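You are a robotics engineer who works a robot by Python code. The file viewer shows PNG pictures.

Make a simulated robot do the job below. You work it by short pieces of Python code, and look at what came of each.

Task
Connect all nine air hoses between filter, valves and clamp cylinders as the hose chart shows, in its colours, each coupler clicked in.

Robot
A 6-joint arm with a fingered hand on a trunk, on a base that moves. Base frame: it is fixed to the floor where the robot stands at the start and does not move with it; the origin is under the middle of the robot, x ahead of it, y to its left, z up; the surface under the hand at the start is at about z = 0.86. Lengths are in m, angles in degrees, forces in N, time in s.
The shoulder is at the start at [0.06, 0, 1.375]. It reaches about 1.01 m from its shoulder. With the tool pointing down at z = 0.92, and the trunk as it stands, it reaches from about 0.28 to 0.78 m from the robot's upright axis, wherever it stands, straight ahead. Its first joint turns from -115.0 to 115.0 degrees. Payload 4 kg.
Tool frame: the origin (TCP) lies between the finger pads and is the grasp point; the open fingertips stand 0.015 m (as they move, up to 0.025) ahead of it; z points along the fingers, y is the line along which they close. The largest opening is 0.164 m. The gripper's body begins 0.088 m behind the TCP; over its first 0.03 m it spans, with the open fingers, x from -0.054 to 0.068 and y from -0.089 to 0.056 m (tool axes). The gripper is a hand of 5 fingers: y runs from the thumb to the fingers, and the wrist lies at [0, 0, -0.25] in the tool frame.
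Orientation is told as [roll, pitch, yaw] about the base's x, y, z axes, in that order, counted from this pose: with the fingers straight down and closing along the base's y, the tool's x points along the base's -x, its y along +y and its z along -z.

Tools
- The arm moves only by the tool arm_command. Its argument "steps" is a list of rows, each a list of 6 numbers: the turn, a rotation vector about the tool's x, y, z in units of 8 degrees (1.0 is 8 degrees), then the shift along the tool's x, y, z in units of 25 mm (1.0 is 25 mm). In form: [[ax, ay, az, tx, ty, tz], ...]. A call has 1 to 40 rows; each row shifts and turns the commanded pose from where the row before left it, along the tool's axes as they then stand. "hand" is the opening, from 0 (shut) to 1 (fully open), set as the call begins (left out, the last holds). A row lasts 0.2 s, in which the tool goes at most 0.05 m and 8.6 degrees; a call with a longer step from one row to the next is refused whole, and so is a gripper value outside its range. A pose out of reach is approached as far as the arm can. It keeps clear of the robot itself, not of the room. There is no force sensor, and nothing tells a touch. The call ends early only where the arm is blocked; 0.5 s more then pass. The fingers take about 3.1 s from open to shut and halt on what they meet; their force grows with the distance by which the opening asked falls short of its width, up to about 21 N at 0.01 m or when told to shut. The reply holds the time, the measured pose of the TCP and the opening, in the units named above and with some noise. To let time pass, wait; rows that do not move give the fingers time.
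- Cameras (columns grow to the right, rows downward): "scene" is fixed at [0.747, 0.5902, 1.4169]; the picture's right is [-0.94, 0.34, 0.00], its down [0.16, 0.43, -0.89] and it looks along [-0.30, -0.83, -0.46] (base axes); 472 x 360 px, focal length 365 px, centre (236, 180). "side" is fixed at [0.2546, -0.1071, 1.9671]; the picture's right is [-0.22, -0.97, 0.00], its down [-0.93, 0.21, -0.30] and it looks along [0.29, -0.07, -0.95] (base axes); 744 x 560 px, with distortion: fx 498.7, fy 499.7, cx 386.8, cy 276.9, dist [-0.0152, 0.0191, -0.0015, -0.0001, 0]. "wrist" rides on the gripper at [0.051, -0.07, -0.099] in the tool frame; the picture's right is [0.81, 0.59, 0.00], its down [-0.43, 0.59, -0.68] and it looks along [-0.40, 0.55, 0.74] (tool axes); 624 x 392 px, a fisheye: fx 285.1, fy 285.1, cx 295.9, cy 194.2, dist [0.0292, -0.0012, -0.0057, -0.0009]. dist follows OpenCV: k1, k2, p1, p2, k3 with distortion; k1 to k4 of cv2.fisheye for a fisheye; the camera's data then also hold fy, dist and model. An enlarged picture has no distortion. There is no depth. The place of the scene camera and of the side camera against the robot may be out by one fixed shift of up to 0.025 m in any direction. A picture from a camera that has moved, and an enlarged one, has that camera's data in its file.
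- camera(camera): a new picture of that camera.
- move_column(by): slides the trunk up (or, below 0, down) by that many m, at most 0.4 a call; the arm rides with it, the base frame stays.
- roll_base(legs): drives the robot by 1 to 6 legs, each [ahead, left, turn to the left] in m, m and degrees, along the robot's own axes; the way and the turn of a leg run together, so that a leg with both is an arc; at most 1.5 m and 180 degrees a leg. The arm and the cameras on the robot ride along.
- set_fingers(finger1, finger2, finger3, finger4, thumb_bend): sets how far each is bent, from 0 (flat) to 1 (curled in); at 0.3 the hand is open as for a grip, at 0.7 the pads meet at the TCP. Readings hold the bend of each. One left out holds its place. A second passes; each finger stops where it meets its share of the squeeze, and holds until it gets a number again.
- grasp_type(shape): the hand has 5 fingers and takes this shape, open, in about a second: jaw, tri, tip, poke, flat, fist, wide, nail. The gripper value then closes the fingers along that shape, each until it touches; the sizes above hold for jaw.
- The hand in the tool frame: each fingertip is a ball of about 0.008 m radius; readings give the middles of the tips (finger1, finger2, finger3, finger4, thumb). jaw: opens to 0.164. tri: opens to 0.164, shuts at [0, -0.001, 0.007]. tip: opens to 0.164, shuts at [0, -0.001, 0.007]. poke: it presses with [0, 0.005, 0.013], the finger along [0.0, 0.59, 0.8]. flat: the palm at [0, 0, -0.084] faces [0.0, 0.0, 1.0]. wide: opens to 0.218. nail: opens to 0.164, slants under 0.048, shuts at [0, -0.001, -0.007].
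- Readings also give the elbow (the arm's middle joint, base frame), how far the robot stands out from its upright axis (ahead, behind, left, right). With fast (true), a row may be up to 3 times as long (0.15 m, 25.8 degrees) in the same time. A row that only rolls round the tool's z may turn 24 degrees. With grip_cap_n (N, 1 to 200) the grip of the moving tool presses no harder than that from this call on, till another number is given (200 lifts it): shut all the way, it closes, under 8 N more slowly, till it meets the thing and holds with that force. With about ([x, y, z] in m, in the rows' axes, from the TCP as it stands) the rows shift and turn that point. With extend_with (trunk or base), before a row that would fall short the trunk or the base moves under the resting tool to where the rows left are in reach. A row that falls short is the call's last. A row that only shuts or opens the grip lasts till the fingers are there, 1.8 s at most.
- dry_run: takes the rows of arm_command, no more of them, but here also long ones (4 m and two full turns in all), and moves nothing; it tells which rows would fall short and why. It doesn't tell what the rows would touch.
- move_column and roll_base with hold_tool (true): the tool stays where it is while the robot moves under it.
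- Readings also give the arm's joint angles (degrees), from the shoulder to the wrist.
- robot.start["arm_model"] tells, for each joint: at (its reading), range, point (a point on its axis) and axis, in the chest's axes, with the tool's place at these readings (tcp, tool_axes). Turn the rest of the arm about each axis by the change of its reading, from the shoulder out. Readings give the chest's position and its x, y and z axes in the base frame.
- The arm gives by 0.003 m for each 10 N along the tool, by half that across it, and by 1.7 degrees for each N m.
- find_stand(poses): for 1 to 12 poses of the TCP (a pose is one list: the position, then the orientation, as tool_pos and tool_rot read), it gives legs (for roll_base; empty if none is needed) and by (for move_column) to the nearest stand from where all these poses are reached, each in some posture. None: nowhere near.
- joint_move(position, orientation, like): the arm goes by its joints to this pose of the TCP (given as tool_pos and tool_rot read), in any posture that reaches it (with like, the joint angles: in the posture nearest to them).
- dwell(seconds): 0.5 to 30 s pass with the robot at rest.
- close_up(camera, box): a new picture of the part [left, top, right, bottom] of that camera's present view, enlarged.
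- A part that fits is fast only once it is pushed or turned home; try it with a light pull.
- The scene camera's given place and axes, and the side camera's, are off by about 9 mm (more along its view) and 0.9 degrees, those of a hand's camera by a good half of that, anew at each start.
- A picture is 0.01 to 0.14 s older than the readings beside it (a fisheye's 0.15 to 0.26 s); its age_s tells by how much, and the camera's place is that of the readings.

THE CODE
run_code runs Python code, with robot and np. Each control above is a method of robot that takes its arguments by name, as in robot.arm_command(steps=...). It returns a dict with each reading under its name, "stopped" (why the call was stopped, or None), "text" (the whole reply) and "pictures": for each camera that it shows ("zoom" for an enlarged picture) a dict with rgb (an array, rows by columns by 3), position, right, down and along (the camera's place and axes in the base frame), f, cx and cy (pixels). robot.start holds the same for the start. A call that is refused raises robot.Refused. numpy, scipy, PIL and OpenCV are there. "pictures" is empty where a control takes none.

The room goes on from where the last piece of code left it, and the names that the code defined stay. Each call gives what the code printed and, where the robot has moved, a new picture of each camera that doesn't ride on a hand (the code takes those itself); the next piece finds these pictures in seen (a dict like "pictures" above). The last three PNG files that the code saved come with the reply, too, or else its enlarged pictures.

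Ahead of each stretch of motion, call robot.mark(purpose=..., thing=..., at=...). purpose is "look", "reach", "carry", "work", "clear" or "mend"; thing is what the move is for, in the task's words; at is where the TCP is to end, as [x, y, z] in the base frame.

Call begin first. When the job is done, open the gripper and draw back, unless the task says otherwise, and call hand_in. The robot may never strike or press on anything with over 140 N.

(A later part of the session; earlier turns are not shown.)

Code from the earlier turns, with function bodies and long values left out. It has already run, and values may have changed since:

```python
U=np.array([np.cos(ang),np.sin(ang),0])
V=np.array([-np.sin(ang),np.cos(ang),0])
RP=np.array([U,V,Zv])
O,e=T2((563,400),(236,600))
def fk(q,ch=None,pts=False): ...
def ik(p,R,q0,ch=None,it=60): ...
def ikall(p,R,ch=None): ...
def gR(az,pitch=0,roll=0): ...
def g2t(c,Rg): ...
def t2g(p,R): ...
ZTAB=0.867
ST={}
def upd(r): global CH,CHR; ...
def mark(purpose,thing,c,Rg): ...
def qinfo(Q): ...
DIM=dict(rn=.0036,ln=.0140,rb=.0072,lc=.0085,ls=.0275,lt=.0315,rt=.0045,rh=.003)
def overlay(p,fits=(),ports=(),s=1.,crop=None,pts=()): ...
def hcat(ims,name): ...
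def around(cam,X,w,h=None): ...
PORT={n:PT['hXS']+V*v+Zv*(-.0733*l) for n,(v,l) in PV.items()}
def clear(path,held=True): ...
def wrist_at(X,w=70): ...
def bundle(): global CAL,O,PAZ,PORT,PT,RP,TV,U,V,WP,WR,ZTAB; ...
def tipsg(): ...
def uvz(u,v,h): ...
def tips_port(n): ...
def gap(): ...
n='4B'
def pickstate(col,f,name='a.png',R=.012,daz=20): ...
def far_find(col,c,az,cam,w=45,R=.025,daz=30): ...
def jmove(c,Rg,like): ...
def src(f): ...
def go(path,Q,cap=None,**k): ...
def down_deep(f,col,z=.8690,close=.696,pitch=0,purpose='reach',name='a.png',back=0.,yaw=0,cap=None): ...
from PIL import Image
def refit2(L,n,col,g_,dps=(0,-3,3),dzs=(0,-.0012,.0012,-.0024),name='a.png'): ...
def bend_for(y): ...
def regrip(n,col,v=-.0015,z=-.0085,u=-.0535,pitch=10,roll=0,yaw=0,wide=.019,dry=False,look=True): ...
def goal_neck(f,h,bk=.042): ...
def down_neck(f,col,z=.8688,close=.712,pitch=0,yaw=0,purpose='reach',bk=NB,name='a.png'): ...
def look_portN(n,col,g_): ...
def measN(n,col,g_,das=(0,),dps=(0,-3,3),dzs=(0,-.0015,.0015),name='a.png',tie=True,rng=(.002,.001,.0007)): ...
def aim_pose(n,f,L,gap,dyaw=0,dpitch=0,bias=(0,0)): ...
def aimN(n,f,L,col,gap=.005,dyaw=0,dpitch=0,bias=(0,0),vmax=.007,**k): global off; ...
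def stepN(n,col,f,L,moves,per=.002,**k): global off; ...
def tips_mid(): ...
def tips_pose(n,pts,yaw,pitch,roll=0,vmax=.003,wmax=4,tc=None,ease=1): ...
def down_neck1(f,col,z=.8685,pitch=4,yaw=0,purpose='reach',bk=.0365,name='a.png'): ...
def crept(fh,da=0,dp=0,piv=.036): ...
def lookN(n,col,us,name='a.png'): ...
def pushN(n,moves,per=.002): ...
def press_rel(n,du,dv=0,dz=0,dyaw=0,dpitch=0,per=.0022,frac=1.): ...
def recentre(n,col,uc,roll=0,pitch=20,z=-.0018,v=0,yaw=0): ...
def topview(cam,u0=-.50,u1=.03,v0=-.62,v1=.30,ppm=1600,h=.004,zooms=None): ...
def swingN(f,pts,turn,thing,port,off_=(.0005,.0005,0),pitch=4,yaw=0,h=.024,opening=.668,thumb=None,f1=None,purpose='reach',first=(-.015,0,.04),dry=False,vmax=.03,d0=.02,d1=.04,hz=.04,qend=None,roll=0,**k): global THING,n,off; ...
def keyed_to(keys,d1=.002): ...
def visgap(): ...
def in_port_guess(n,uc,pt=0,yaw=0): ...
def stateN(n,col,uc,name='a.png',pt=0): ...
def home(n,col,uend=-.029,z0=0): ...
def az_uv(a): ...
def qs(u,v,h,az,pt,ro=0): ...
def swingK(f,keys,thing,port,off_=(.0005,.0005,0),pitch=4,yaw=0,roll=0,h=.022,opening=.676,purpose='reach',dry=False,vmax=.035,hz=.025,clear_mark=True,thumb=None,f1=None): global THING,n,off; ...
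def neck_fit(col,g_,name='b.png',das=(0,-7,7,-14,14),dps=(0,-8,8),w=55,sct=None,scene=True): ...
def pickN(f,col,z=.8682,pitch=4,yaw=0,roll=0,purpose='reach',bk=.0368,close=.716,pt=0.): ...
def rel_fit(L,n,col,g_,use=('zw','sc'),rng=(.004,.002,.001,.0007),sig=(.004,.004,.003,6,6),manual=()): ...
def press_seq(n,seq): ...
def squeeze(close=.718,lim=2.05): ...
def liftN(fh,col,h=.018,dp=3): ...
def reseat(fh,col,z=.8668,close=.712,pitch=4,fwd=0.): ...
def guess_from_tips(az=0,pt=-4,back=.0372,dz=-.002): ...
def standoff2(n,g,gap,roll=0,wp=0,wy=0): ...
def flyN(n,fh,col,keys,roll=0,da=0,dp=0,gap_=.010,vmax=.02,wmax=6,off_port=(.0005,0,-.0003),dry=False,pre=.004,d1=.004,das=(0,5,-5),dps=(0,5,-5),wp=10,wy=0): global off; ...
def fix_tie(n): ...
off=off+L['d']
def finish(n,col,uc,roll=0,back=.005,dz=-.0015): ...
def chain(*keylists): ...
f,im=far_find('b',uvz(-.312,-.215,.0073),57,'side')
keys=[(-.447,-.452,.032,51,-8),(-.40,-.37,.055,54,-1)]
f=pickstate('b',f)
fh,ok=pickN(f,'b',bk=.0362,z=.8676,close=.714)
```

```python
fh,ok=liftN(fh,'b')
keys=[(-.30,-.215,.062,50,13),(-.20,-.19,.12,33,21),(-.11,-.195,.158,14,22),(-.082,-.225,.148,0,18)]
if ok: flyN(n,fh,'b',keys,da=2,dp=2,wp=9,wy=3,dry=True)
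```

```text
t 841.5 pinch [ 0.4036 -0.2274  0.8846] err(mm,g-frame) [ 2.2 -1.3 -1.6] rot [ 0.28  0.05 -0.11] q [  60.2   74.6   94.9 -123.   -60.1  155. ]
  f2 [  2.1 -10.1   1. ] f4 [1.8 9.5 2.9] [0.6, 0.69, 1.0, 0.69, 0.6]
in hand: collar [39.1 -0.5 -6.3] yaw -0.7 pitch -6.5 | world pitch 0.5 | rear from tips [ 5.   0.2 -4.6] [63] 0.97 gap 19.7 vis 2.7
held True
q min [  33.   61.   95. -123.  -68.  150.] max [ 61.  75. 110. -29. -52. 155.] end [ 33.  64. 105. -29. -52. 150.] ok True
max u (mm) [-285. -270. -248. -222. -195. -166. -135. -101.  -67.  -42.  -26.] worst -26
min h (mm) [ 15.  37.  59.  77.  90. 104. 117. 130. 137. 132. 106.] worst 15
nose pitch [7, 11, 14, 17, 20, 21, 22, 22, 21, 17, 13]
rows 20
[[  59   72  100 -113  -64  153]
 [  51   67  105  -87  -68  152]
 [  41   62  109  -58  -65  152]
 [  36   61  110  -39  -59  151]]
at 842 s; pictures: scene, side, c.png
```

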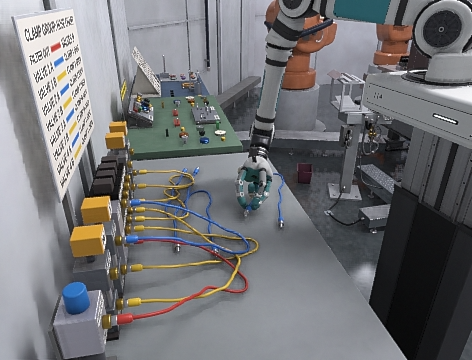

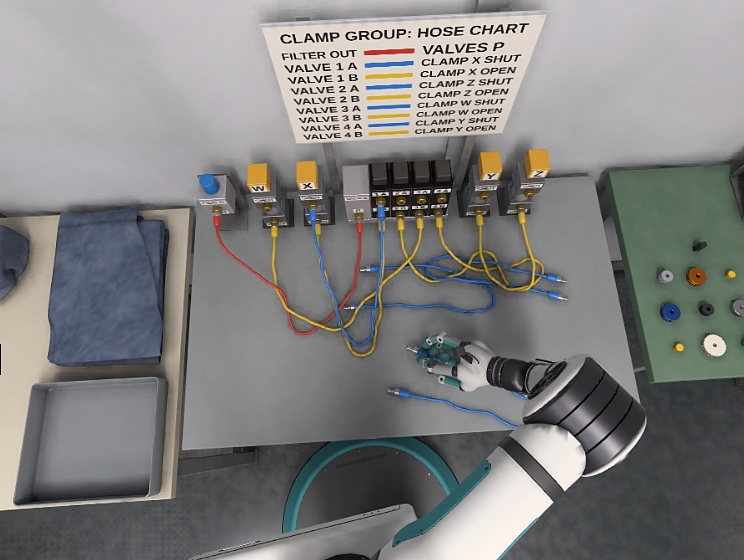

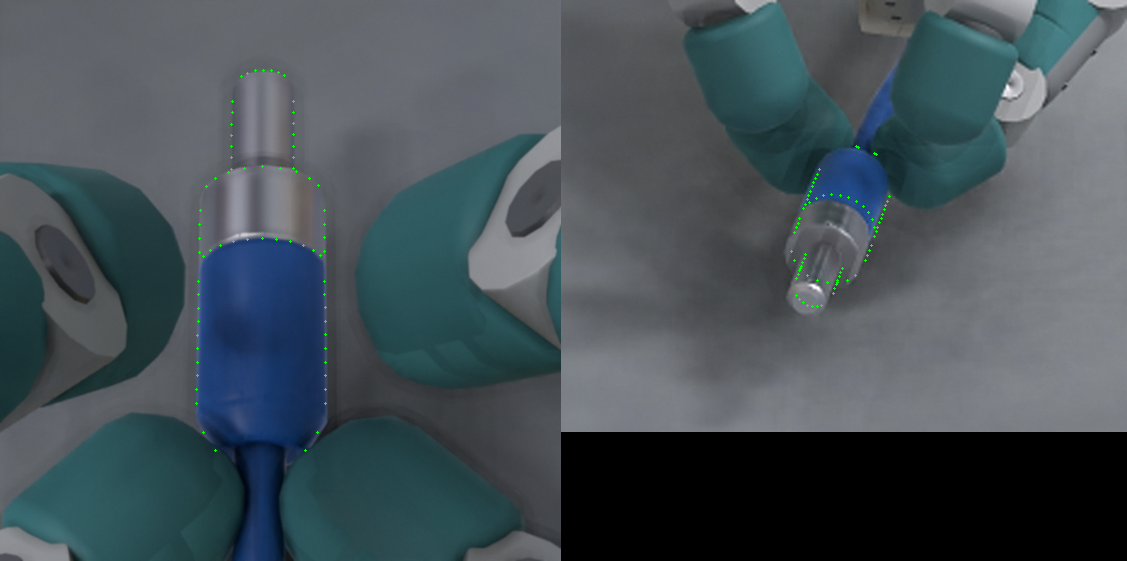

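```python
f,L=flyN(n,fh,'b',keys,da=2,dp=2,wp=9,wy=3)
```

```text
q min [  33.   61.   95. -123.  -68.  150.] max [ 61.  75. 110. -29. -52. 155.] end [ 33.  64. 105. -29. -52. 150.] ok True
t 846.1 pinch [ 0.6603 -0.2721  0.9752] err(mm,g-frame) [ 0.5  2.  -2.3] rot [-0.18 -0.31  0.13] q [ 32.7  63.8 105.3 -28.3 -52.2 150.1]
  f2 [  2.4 -10.4   1.1] f4 [2.1 8.4 1.3] [0.6, 0.68, 1.0, 0.69, 0.6]
vis 2.18
scene tie [-1.  -0.1  0.2] 15 0.01
cam shift [0.  1.6 0. ] hole (boss [0.3 1.8 0.2]) slide 1.9 | tip u,v,z [-12.5   7.   11.1] yaw 10.4 pitch 21.0 [55, 30] 0.92 | in hand [39.7  4.6  3.1] 8.2 7.7
gap 18.8
at 846 s; pictures: scene, side, a.png
```

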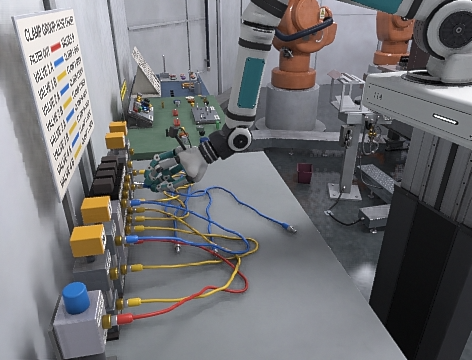

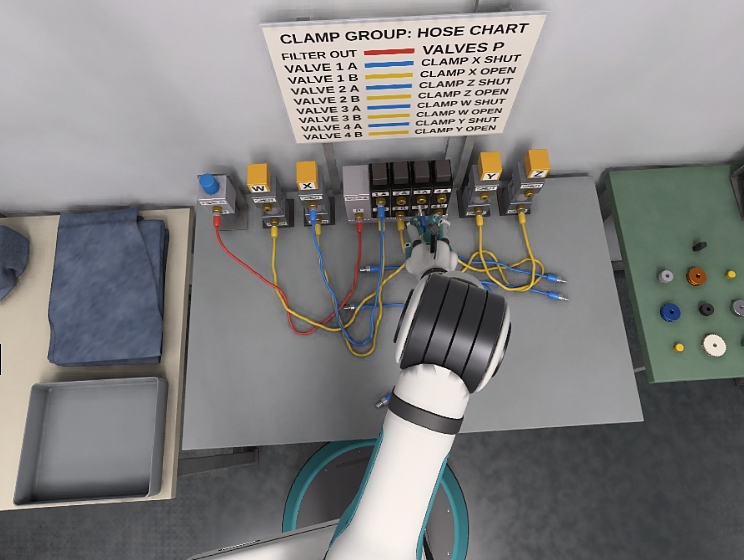

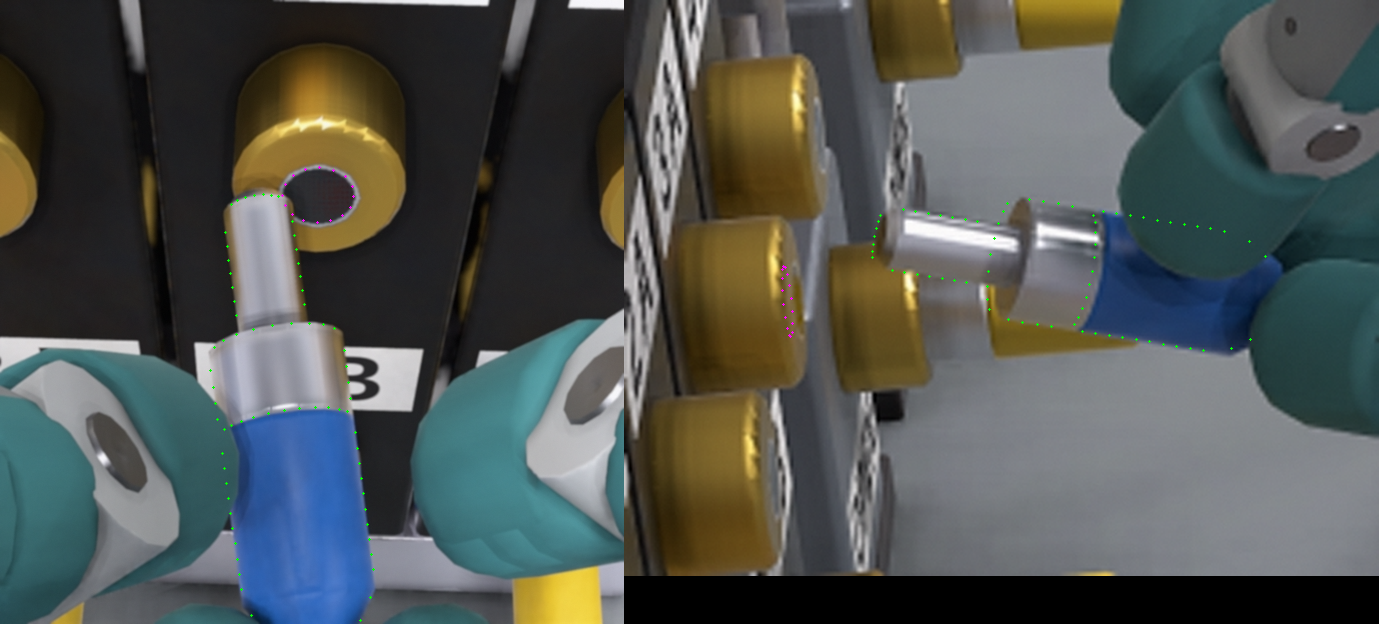

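```python
fix_tie(n)
f,L=aimN(n,f,L,'b',gap=.005,dyaw=-5,dpitch=-4); print('vis %.2f'%visgap())
```

```text
q min [ 31.  63. 105. -29. -52. 150.] max [ 33.  64. 105. -21. -46. 150.] end [ 31.  63. 105. -21. -46. 150.] ok True
t 848.0 pinch [ 0.6664 -0.2778  0.9704] err(mm,g-frame) [ 2.2 -0.1  0.3] rot [ 0.11 -0.2   0.1 ] q [ 30.3  62.7 104.7 -21.1 -45.8 149.9]
  f2 [  3.1 -11.2   2.1] f4 [1.3 7.4 3.3] [0.6, 0.67, 1.0, 0.7, 0.6]
cam shift [ 0.6 -1.6  0.6] hole (boss [ 0.6 -1.5  0.6]) slide 2.2 | tip u,v,z [-4.8  1.4  0.9] yaw 9.6 pitch 17.0 [53, 39] 0.91 | in hand [39.4  6.4  3.5] 12.6 7.7
gap 18.8
vis 1.81
at 848 s; pictures: scene, side, a.png
```

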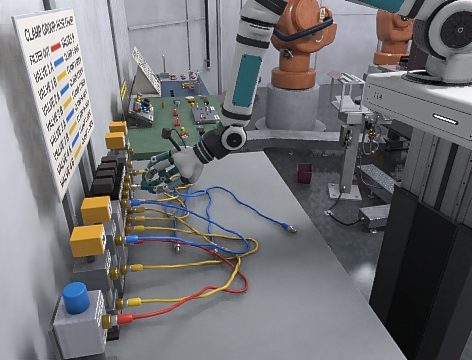

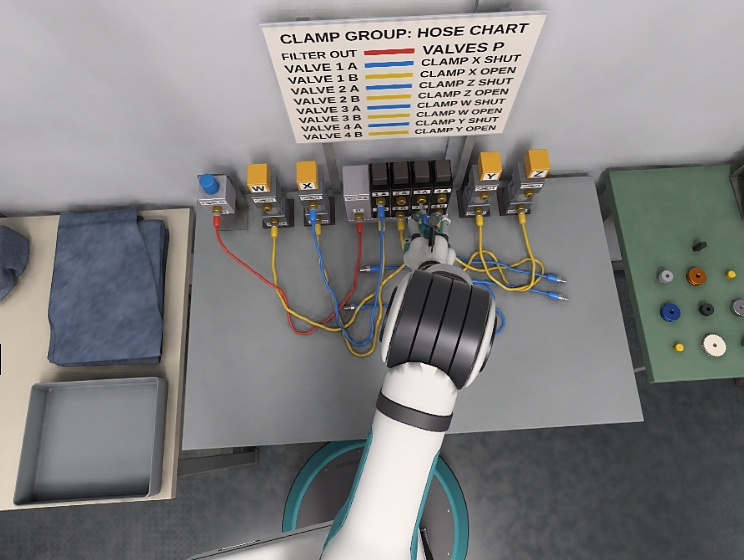

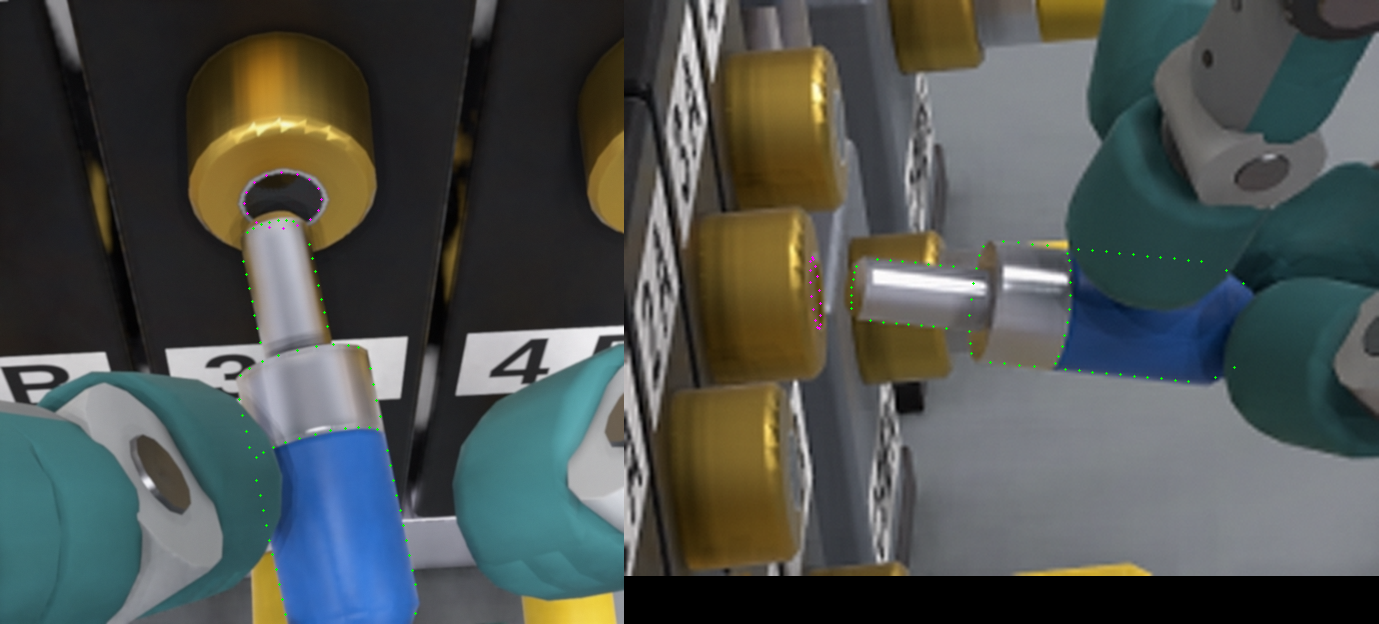

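```python
f,L=aimN(n,f,L,'b',gap=.002,dyaw=0,dpitch=-4); print('vis %.2f'%visgap())
```

```text
q min [ 30.  61. 104. -22. -46. 150.] max [ 31.  63. 105. -21. -39. 151.] end [ 30.  61. 104. -22. -39. 151.] ok True
t 849.1 pinch [ 0.6688 -0.2785  0.9728] err(mm,g-frame) [ 2.7  1.1 -0. ] rot [ 0.03 -0.25  0.15] q [ 29.9  60.9 104.1 -22.1 -39.6 151.3]
  f2 [  2.7 -11.4   1.3] f4 [0.8 5.5 2.7] [0.6, 0.67, 1.0, 0.71, 0.6]
cam shift [1.2 1.1 0.9] hole (boss [ 0.  -0.2  0. ]) slide 2.5 | tip u,v,z [-0.2 -0.4 -0.3] yaw 9.0 pitch 13.3 [49, 31] 0.99 | in hand [39.9  5.   2.3] 12.1 7.9
gap 17.1
vis 1.69
at 849 s; pictures: scene, side, a.png
```

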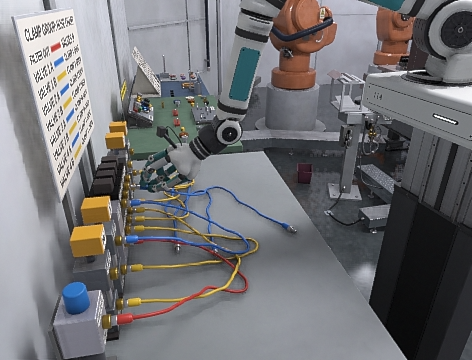

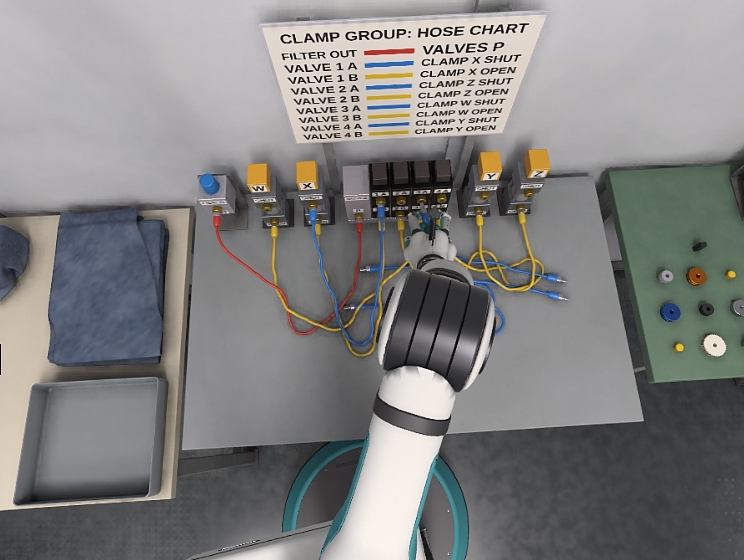

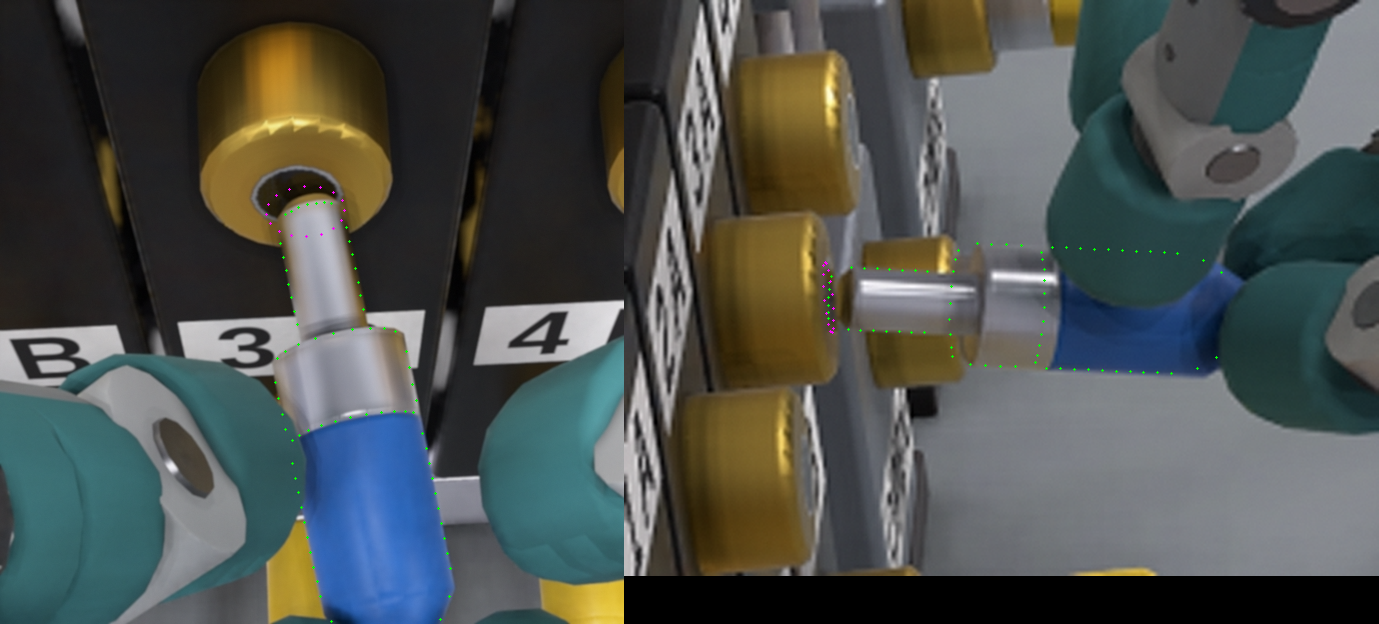

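```python
print(DIM, off, L['d'])
tips_port(n)
press_seq(n,[(.3,1.4,.8,0,0),(2.5,.3,.5,0,0),(2.5,1.2,1.8,.5,1),(2,2,3,.5,2)])
hcat([overlay(wrist_at(PORT[n]-U*.025,125),s=1),overlay(around('scene',PORT[n]-U*.025,45),s=1.2)],'a.png'); print('gap %.1f'%gap())
```

```text
{'rn': 0.0037444, 'ln': 0.0149776, 'rb': 0.0073876, 'lc': 0.009108, 'ls': 0.02783, 'lt': 0.032384, 'rt': 0.004554, 'rh': 0.003036} [ 0.0012 -0.0001  0.0003] [0.0014 0.0009 0.0009]
   tips mid (reading) [-52.6  -8.7  -8.6] f2 [-52.  -17.2  -9.3] f4 [-53.1  -0.2  -7.9]
t 850.7 pinch [ 0.6739 -0.2749  0.9763] err(mm,g-frame) [-0.5  0.4 -2.2] rot [0.12 0.37 0.17] q [ 29.8  61.4 104.  -22.7 -42.5 151.2]
  f2 [  0.4 -11.5  -0.9] f4 [0.5 5.1 5.3] [0.6, 0.67, 1.0, 0.72, 0.6]
   tips mid (reading) [-49.6  -4.5  -5. ] f2 [-49.5 -12.7  -8.1] f4 [-49.7   3.8  -1.8]
gap 17.6
at 851 s; pictures: scene, side, a.png
```

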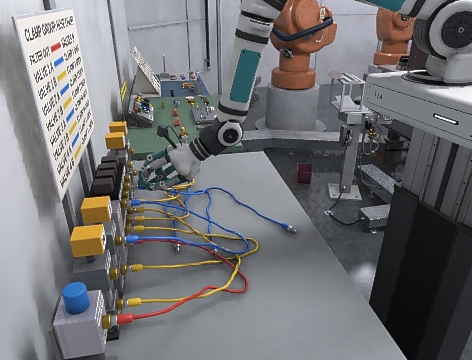

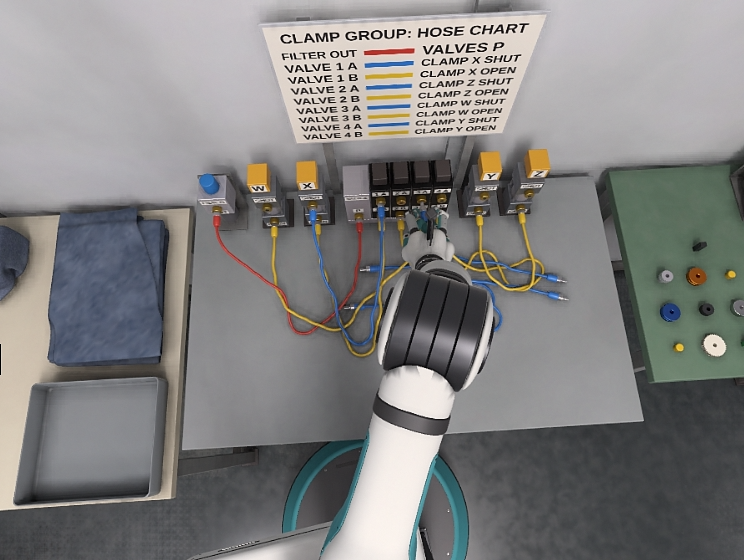

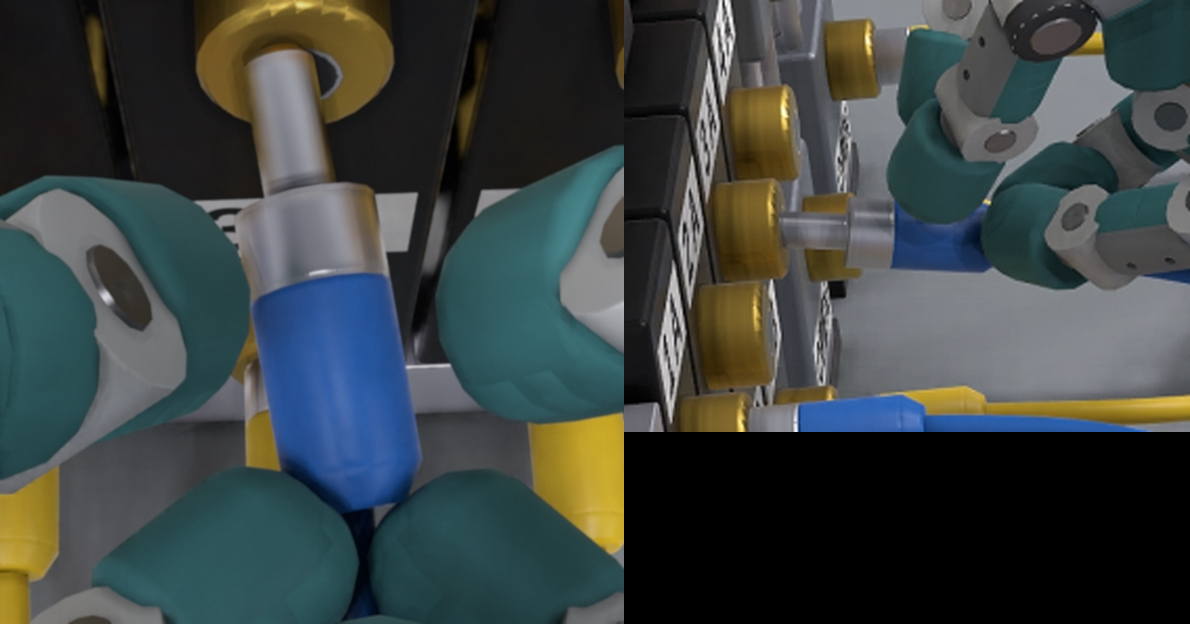

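```python
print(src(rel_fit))
g0=dict(f['g']); f2,L2=measN(n,'b',g0,das=(0,-3),dps=(0,-4,-8),tie=False,rng=(.004,.002,.001,.0007))
```

```text
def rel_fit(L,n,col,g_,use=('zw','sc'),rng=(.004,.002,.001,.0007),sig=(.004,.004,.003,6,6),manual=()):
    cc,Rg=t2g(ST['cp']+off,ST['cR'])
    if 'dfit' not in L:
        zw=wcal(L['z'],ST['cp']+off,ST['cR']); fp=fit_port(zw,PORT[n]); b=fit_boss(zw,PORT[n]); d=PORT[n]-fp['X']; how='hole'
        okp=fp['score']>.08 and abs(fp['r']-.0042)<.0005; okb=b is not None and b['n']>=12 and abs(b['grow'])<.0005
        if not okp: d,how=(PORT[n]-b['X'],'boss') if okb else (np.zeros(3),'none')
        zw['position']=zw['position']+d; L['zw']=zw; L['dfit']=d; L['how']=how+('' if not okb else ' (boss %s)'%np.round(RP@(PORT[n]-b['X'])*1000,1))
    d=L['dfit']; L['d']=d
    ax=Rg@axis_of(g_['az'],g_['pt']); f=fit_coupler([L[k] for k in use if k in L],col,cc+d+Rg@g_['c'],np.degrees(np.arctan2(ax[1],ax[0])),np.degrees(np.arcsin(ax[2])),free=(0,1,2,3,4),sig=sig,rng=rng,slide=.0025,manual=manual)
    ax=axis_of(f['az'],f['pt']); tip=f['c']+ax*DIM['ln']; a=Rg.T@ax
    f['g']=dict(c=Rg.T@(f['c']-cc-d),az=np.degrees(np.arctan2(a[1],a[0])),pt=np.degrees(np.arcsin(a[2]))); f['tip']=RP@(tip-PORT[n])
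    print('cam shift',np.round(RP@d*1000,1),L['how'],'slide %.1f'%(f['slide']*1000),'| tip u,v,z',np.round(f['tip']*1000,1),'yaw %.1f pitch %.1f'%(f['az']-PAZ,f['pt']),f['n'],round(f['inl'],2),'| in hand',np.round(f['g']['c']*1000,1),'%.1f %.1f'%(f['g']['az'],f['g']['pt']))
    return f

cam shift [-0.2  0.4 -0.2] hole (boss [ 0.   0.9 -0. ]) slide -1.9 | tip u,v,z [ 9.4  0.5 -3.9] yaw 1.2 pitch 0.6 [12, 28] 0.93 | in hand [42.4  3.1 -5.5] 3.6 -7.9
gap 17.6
at 853 s; pictures: a.png
```

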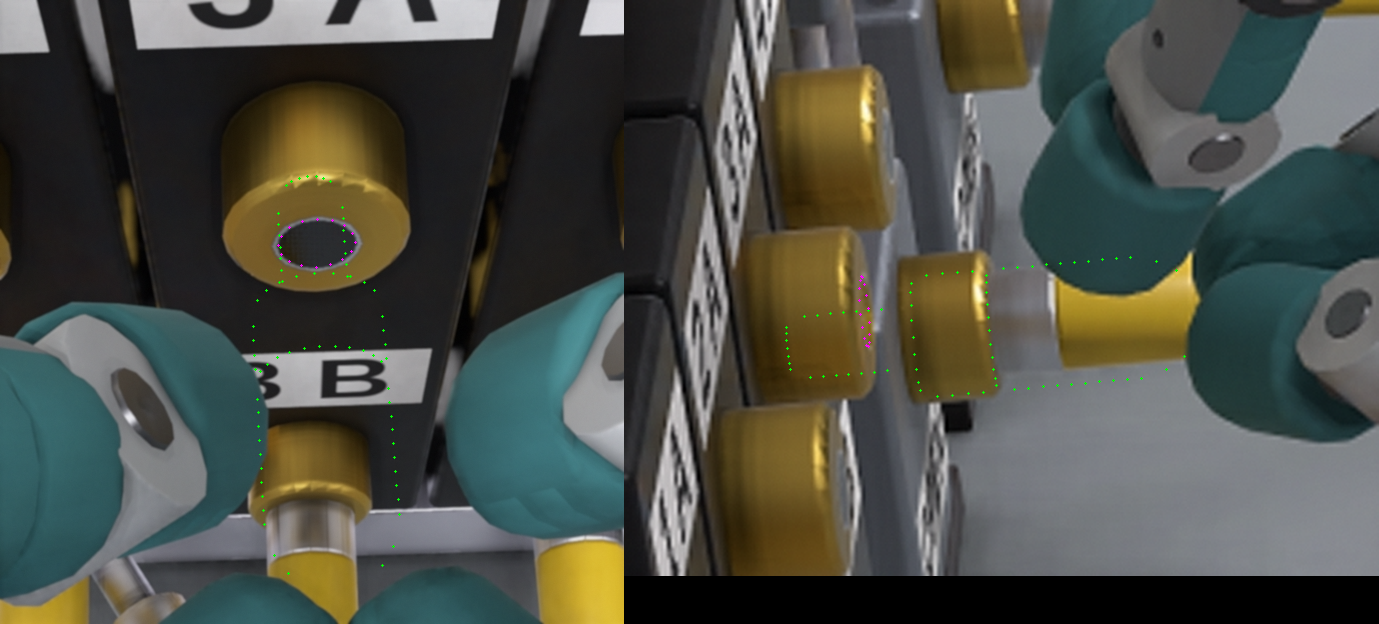

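```python
topview('scene',-.55,.05,-.6,.1,1500).save('b.png')
topview('side',-.55,.1,-.72,.32,1000).save('c.png')
Image.fromarray(robot.camera(camera='wrist')['pictures']['wrist']['rgb']).resize((1248,784),Image.BICUBIC).save('a.png')
```

```text
at 866 s; pictures: b.png, c.png, a.png
```

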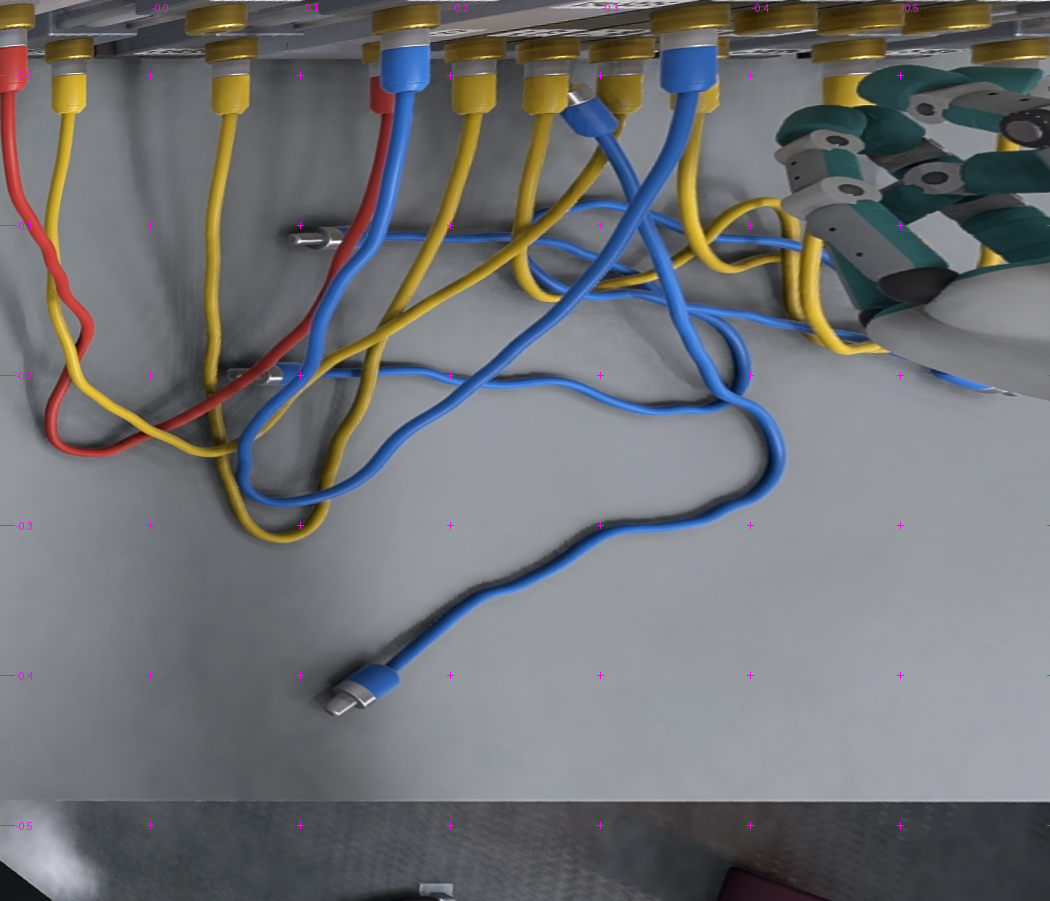

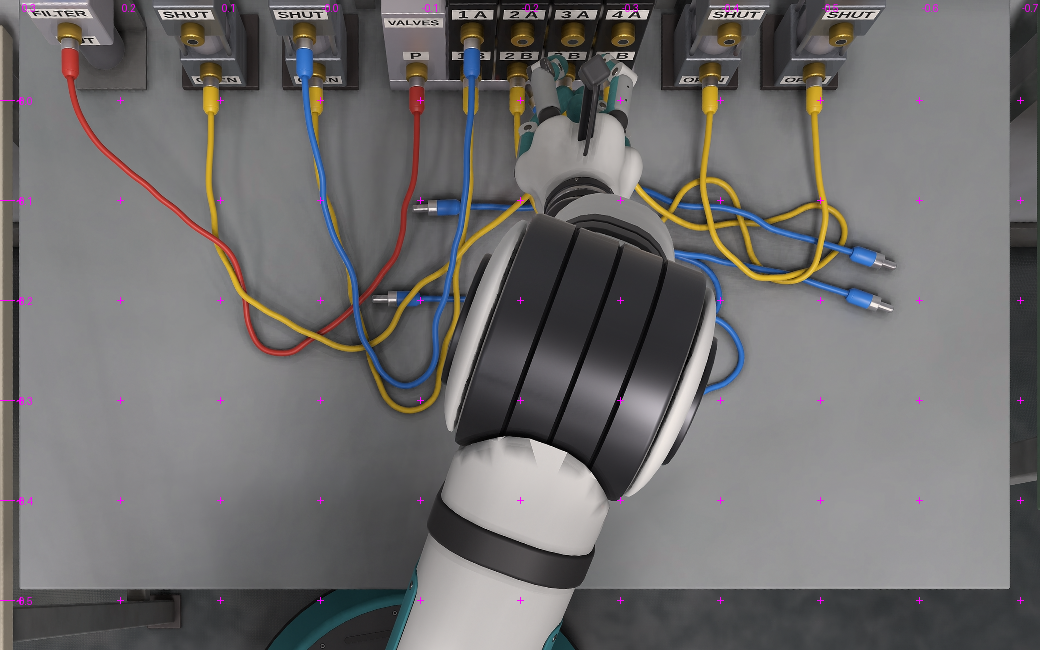

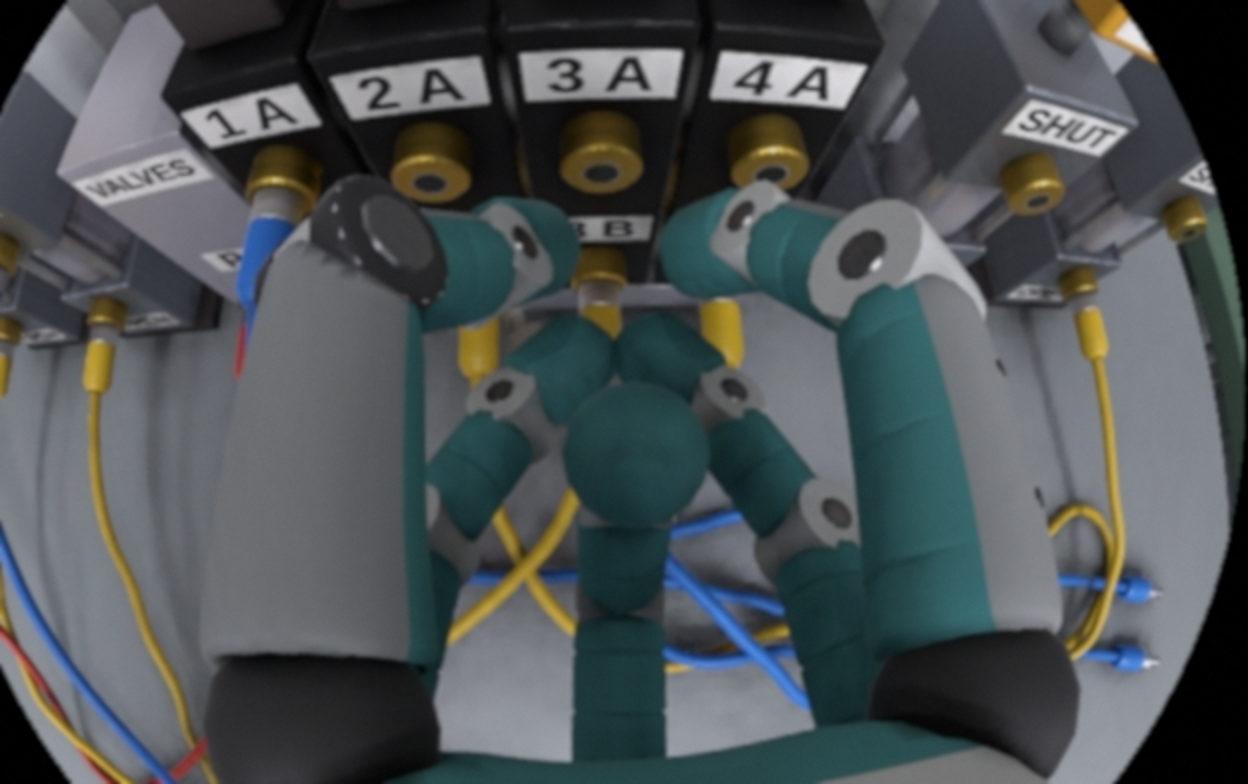

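```python
X=uvz(-.045,-.235,.045)
z1=around('scene',X,45); z2=wrist_at(X,130)
hcat([overlay(z1,s=1.6),overlay(z2,s=1.1)],'a.png')
print({k:np.round(RP@(PORT[k]-O)+[0,0,O[2]-ZTAB],4) for k in ['2B','3B','4B','3A']})
```

```text
{'2B': array([ 0.    , -0.1948,  0.0477]), '3B': array([ 0.    , -0.2397,  0.0477]), '4B': array([ 0.    , -0.2847,  0.0477]), '3A': array([ 0.    , -0.2397,  0.1225])}
at 868 s; pictures: a.png
```

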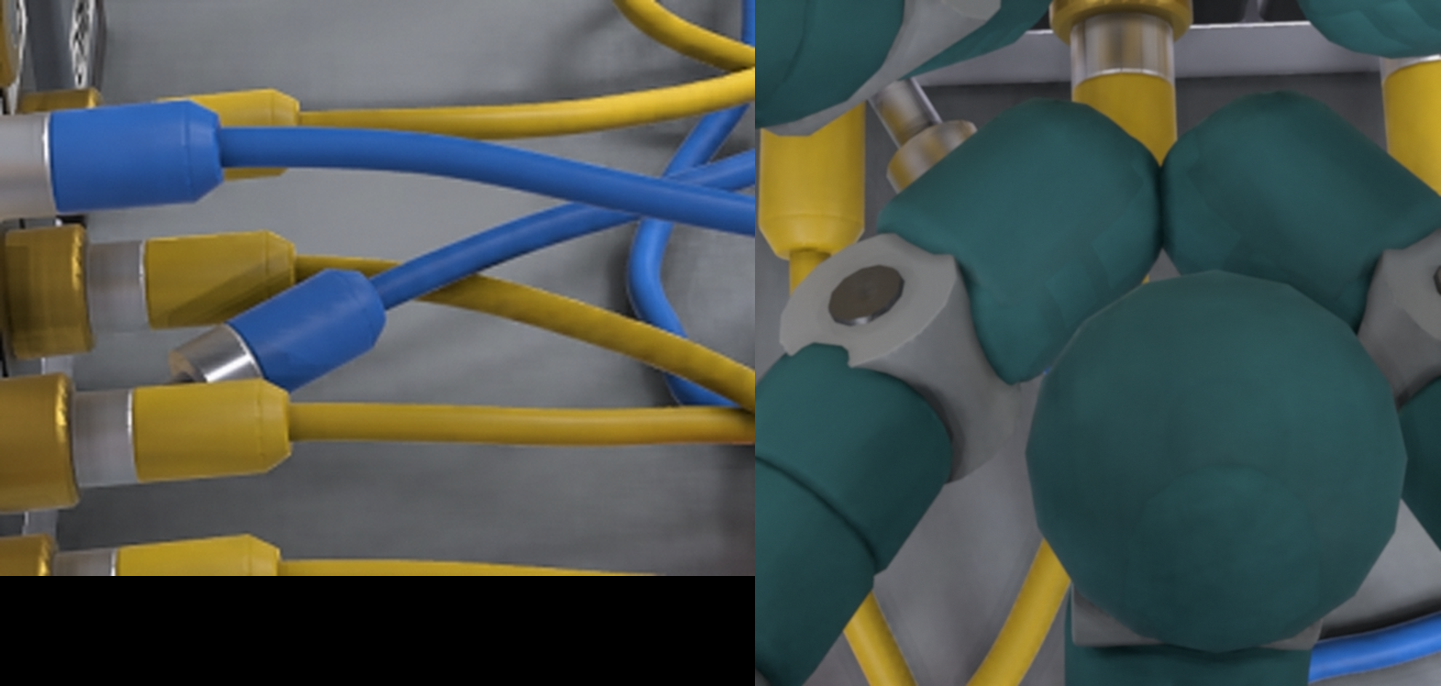

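```python
k1=[(-.10,-.262,.125,-5,6),(-.215,-.36,.085,16,-6),(-.255,-.385,.05,24,-10),(-.255,-.385,.028,25,-10)]
k1b=[(-.255,-.385,.0095,25,-10)]
k2=[(-.30,-.425,.009,27,-10),(-.44,-.585,.009,28,-12)]
o=chain(k1,k1b,k2)
for p,Q in o: clear(p,False)
qs(-.44,-.585,.009,28,-12); qs(-.44,-.585,.009,10,-12); qs(-.44,-.585,.009,28,-20)
qs(-.27,-.44,.008,30,4)
```

```text
q min [  30.   58.   92. -109.  -44.  151.] max [ 61.  69. 109. -22. -40. 175.] end [  61.   69.   92. -109.  -41.  174.] ok False
q min [  61.   69.   90. -109.  -41.  173.] max [  61.   72.   92. -109.  -40.  174.] end [  61.   72.   90. -109.  -40.  173.] ok False
q min [  61.   72.   64. -141.  -58.  173.] max [  86.   81.   90. -109.  -40.  182.] end [  86.   81.   64. -141.  -58.  182.] ok False
max u (mm) [ -21.  -46.  -69.  -90. -110. -129. -148. -167. -185. -201. -209.] worst -21
min h (mm) [107. 111. 110. 106. 100.  92.  85.  76.  63.  45.  19.] worst 19
nose pitch [8, 7, 6, 4, 2, -1, -3, -5, -8, -10, -10]
max u (mm) [-209. -209. -209. -209. -209. -209. -209. -209. -209. -209. -209.] worst -209
min h (mm) [19. 17. 15. 13. 11.  9.  7.  6.  4.  2.  0.] worst 0
nose pitch [-10, -10, -10, -10, -10, -10, -10, -10, -10, -10, -10]
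max u (mm) [-209. -228. -248. -267. -285. -303. -321. -339. -357. -374. -392.] worst -209
min h (mm) [ 0. -0. -0. -0. -0. -0. -0. -0. -0. -0. -0.] worst 0
nose pitch [-10, -10, -10, -10, -10, -10, -11, -11, -11, -12, -12]
(-0.44, -0.585, 0.009, 28, -12, 0) [([86, 81, 64, 39, 58, 2], True), ([86, 81, 64, -141, -58, -178], False)]
(-0.44, -0.585, 0.009, 10, -12, 0) [([87, 76, 76, 53, 47, 3], True), ([87, 76, 76, -127, -47, -177], False)]
(-0.44, -0.585, 0.009, 28, -20, 0) [([84, 77, 70, 35, 50, 6], True), ([84, 77, 70, -145, -50, -174], False)]
(-0.27, -0.44, 0.008, 30, 4, 0) [([71, 83, 71, 63, 61, -7], True), ([71, 83, 71, -117, -61, 173], False)]
at 868 s; pictures: none, as the robot has not moved
```

```python
import types
names=[k for k,v in globals().items() if isinstance(v,types.FunctionType)]
print(names)
```

```text
['least_squares', 'camR', 'pix2cam', 'cam2pix', 'ray', 'proj', 'onz', 'tri', 'zoom', 'save', 'mosaic', 'colmask', 'blobs', 'annotate', 'rpy2R', 'R2rpy', 'ortho', 'campose', 'res', 'show', 'cal', 'onfinger', 'T2', 'fk', 'ik', 'wrap', 'ikall', 'gR', 'g2t', 't2g', 'upd', 'sstep', 'curve', 'posik', 'plan', 'rows_of', 'run', 'mark', 'qinfo', 'dirv', 'snapinfo', 'bundle', 'map_coordinates', 'gaussian_filter', 'wcal', 'frame', 'axis_of', 'cmodel', 'chroma', 'prep', 'fit_coupler', 'overlay', 'hcat', 'wz', 'around', 'shift', 'inhand', 'set_panel', 'rad', 'clear', 'standoff', 'fit_port', 'wrist_at', 'newview', 'crop', 'find', 'goal_pick', 'tealedges', 'tipsg', 'look_port', 'boss_pts', 'fit_boss', 'rel_fit', 'show_rel', 'align_pose', 'tie_scene', 'go', 'peek', 'look_in', 'here', 'tips_port', 'collar_u', 'uvz', 'look_pick', 'coarse', 'fit_lying', 'side_find', 'carry', 'measure', 'enter', 'check_entry', 'regrip', 'behind', 'grip_hose', 'tips_to', 'home_and_pull',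 'goal_hose', 'release', 'hover', 'inhand2', 'inhand3', 'fn', 'scpx', 'down_pinch', 'chk', 'pickstate', 'approach', 'go_in', 'lift', 'gap', 'inhand_ms', 'plan_turn', 'lift_ok', 'insert', 'look_entry', 'to_behind', 'collar_ms', 'press1', 'press2', 'leave', 'fit_ms', 'fly', 'measure_ms', 'far_find', 'swing', 'do_swing', 'gaussian_filter1d', 'maximum_filter1d', 'plan_keys', 'seat', 'keys_ZO', 'height_now', 'jmove', 'fit2', 'goal_tilt', 'refit_tilt', 'gapview', 'repress', 'depth_prof', 'pull', 'plan31', 'src', 'down_pinch2', 'fracs', 'fly2', 'dump', 'do_swing2', 'down_tilt', 'down_deep', 'lift_slow', 'trace', 'hose_view', 'fit_fixed', 'refit_free', 'enter2', 'keyed', 'inhand_now', 'fly3', 'refit_best', 'nose_in', 'nudge', 'refit2', 'bend_for', 'goal_neck', 'neck_fit', 'down_neck', 'look_portN', 'measN', 'aim_pose', 'aimN', 'stepN', 'tips_mid', 'tips_pose', 'down_neck1', 'crept', 'lookN', 'pushN', 'press_rel', 'recentre', 'topview', 'swingN', 'keyed_to', 'visgap', 'flyN', 'in_port_guess', 'stateN', 'home', 'az_uv', 'qs', 'swingK', 'pickN', 'squeeze', 'liftN', 'press_seq', 'reseat', 'guess_from_tips', 'standoff2', 'fix_tie', 'finish', 'chain']
at 868 s; pictures: none, as the robot has not moved
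```

```python
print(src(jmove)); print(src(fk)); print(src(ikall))
for nm in ['WS','2A','3A','4A','YS','ZS']:
    v=(PORT[nm]-O)@V
    qs(-.06,round(v,3),.115,PAZ+3,10); qs(-.035,round(v,3),.1225,PAZ,20)
qs(-.11,-.14,.165,25,28); qs(-.11,-.17,.165,20,28); qs(-.2,-.25,.13,30,25)
```

```text
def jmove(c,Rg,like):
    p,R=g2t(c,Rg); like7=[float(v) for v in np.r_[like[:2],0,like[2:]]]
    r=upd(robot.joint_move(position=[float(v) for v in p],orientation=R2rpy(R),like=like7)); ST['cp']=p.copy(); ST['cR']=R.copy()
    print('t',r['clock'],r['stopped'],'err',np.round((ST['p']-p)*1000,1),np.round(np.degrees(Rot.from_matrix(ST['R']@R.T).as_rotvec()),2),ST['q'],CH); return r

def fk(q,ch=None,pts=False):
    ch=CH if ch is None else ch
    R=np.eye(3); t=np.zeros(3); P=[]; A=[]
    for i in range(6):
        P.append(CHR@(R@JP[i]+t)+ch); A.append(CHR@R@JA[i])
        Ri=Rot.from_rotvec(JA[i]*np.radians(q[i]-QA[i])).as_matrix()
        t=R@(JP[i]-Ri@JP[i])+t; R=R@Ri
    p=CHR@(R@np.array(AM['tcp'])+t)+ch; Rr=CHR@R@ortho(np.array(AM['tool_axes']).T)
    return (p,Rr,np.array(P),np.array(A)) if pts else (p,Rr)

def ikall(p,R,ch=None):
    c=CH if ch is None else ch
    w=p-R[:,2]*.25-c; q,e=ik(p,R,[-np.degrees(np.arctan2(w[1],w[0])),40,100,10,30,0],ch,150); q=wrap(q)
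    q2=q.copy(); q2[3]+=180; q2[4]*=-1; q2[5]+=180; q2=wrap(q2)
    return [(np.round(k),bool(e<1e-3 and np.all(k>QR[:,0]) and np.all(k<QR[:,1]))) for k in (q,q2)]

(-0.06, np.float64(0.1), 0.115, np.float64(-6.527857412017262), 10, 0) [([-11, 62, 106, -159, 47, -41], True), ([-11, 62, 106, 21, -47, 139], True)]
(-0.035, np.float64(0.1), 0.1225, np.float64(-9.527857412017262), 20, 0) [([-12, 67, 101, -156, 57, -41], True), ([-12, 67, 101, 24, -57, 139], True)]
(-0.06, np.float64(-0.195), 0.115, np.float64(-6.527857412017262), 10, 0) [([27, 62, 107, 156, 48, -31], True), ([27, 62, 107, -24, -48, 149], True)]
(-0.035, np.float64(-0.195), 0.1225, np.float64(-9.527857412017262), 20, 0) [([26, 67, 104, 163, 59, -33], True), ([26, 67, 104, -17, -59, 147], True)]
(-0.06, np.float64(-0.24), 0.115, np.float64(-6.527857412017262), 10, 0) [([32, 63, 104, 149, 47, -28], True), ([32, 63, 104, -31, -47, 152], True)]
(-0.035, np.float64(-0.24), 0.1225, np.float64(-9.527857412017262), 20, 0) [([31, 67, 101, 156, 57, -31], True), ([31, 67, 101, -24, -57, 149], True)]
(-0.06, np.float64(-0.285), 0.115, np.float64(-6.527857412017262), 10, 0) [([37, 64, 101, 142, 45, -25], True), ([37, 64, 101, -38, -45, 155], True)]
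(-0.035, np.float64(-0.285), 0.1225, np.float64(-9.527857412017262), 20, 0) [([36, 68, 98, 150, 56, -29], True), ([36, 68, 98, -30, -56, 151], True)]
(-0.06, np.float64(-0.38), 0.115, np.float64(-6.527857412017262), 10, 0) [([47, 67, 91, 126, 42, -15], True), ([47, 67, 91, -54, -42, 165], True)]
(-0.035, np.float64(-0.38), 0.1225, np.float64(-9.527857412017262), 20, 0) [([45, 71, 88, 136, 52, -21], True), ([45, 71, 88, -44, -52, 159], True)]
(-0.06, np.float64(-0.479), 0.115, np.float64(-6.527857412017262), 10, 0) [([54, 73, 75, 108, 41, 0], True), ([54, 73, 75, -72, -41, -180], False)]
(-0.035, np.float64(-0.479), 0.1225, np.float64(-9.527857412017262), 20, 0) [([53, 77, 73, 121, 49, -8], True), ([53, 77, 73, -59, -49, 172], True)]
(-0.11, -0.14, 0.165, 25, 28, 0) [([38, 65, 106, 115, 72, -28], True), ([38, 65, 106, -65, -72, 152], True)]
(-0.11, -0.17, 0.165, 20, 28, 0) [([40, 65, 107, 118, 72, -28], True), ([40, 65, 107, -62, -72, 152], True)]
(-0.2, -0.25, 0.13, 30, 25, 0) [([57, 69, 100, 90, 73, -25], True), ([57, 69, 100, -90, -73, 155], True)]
at 868 s; pictures: none, as the robot has not moved
```

```python
def jsim(k0,k1,br=0,q0=None):
    if q0 is None:
        p,R=g2t(uvz(*k0[:3]),gR(*k0[3:])); q0,e=ik(p,R,ST['q'].copy(),it=100)
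    p,R=g2t(uvz(*k1[:3]),gR(*k1[3:])); q1=ikall(p,R)[br][0]; print(np.round(q0),q1)
    path=[fk(q0+(q1-q0)*t) for t in np.linspace(0,1,41)]; clear(path,False)
    print(np.round([RP@(t2g(*x)[0]-O)+[0,0,O[2]-ZTAB] for x in path[::5]],3)); return q1
ka=(-.13,-.285,.135,0,-5); kb=(-.255,-.385,.075,25,-10)
q1=jsim(ka,kb)
```

```text
[ 41.  52. 110. -60. -31. 167.] [61. 62. 97. 68. 41. -3.]
max u (mm) [ -94. -110. -136. -155. -175. -194. -210. -220. -225. -226. -208.] worst -94
min h (mm) [125. 105.  86.  68.  53.  41.  34.  32.  33.  43.  64.] worst 31
nose pitch [-5, -10, -17, -25, -33, -39, -41, -38, -31, -21, -10]
[[-0.13  -0.285  0.135]
 [-0.154 -0.359  0.115]
 [-0.196 -0.411  0.093]
 [-0.244 -0.438  0.072]
 [-0.285 -0.439  0.055]
 [-0.309 -0.423  0.043]
 [-0.31  -0.4    0.041]
 [-0.29  -0.384  0.051]
 [-0.254 -0.385  0.073]]
at 868 s; pictures: none, as the robot has not moved
```

```python
THING='bend of the blue hose for VALVE 3 A'
mark('mend',THING,uvz(-.255,-.385,.0095),gR(25,-10))
upd(robot.set_fingers(finger2=.675,finger4=.675))
path,Q,ix=keyed_to([(-.085,-.258,.128,-8,5),(-.13,-.285,.14,0,-5)]); qinfo(Q); go(path,Q,vmax=.035,wmax=8,ease=2)
kb=(-.255,-.385,.085,25,-10)
r=jmove(uvz(*kb[:3]),gR(*kb[3:]),q1)
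path,Q,ix=keyed_to([(-.255,-.385,.03,25,-10)]); qinfo(Q); go(path,Q,vmax=.025,wmax=8,ease=2); tipsg()
topview('side',-.55,.1,-.72,.32,1000).save('c.png')
Image.fromarray(robot.camera(camera='wrist')['pictures']['wrist']['rgb']).resize((1248,784),Image.BICUBIC).save('a.png')
```

```text
q min [ 30.  51. 104. -60. -43. 151.] max [ 41.  62. 110. -22. -31. 168.] end [ 41.  51. 110. -60. -31. 168.] ok True
t 870.6 pinch [ 0.5882 -0.3051  1.0011] err(mm,g-frame) [ 0.9 -0.1  0.1] rot [-0.09 -0.21  0.18] q [ 40.6  51.3 109.8 -59.9 -31.  167.8]
t 876.3 None err [-0.4 -0.3  0.3] [-0.08  0.2   0.04] [61.  60.1 98.2 67.3 41.5 -1.9] [ 0.0013 -0.0021  1.3716]
q min [61. 60. 93. 68. 41. -6.] max [61. 68. 98. 71. 42. -2.] end [61. 68. 93. 71. 41. -6.] ok True
t 878.0 pinch [ 0.4474 -0.3825  0.8913] err(mm,g-frame) [0.1 0.3 0.3] rot [0.26 0.28 0.32] q [61.  68.1 92.7 70.  40.7 -5.6]
  f2 [ -1.  -13.    1.4] f4 [-0.6 12.6  1.4] [0.6, 0.67, 1.0, 0.67, 0.6]
at 884 s; pictures: scene, side, c.png, a.png
```

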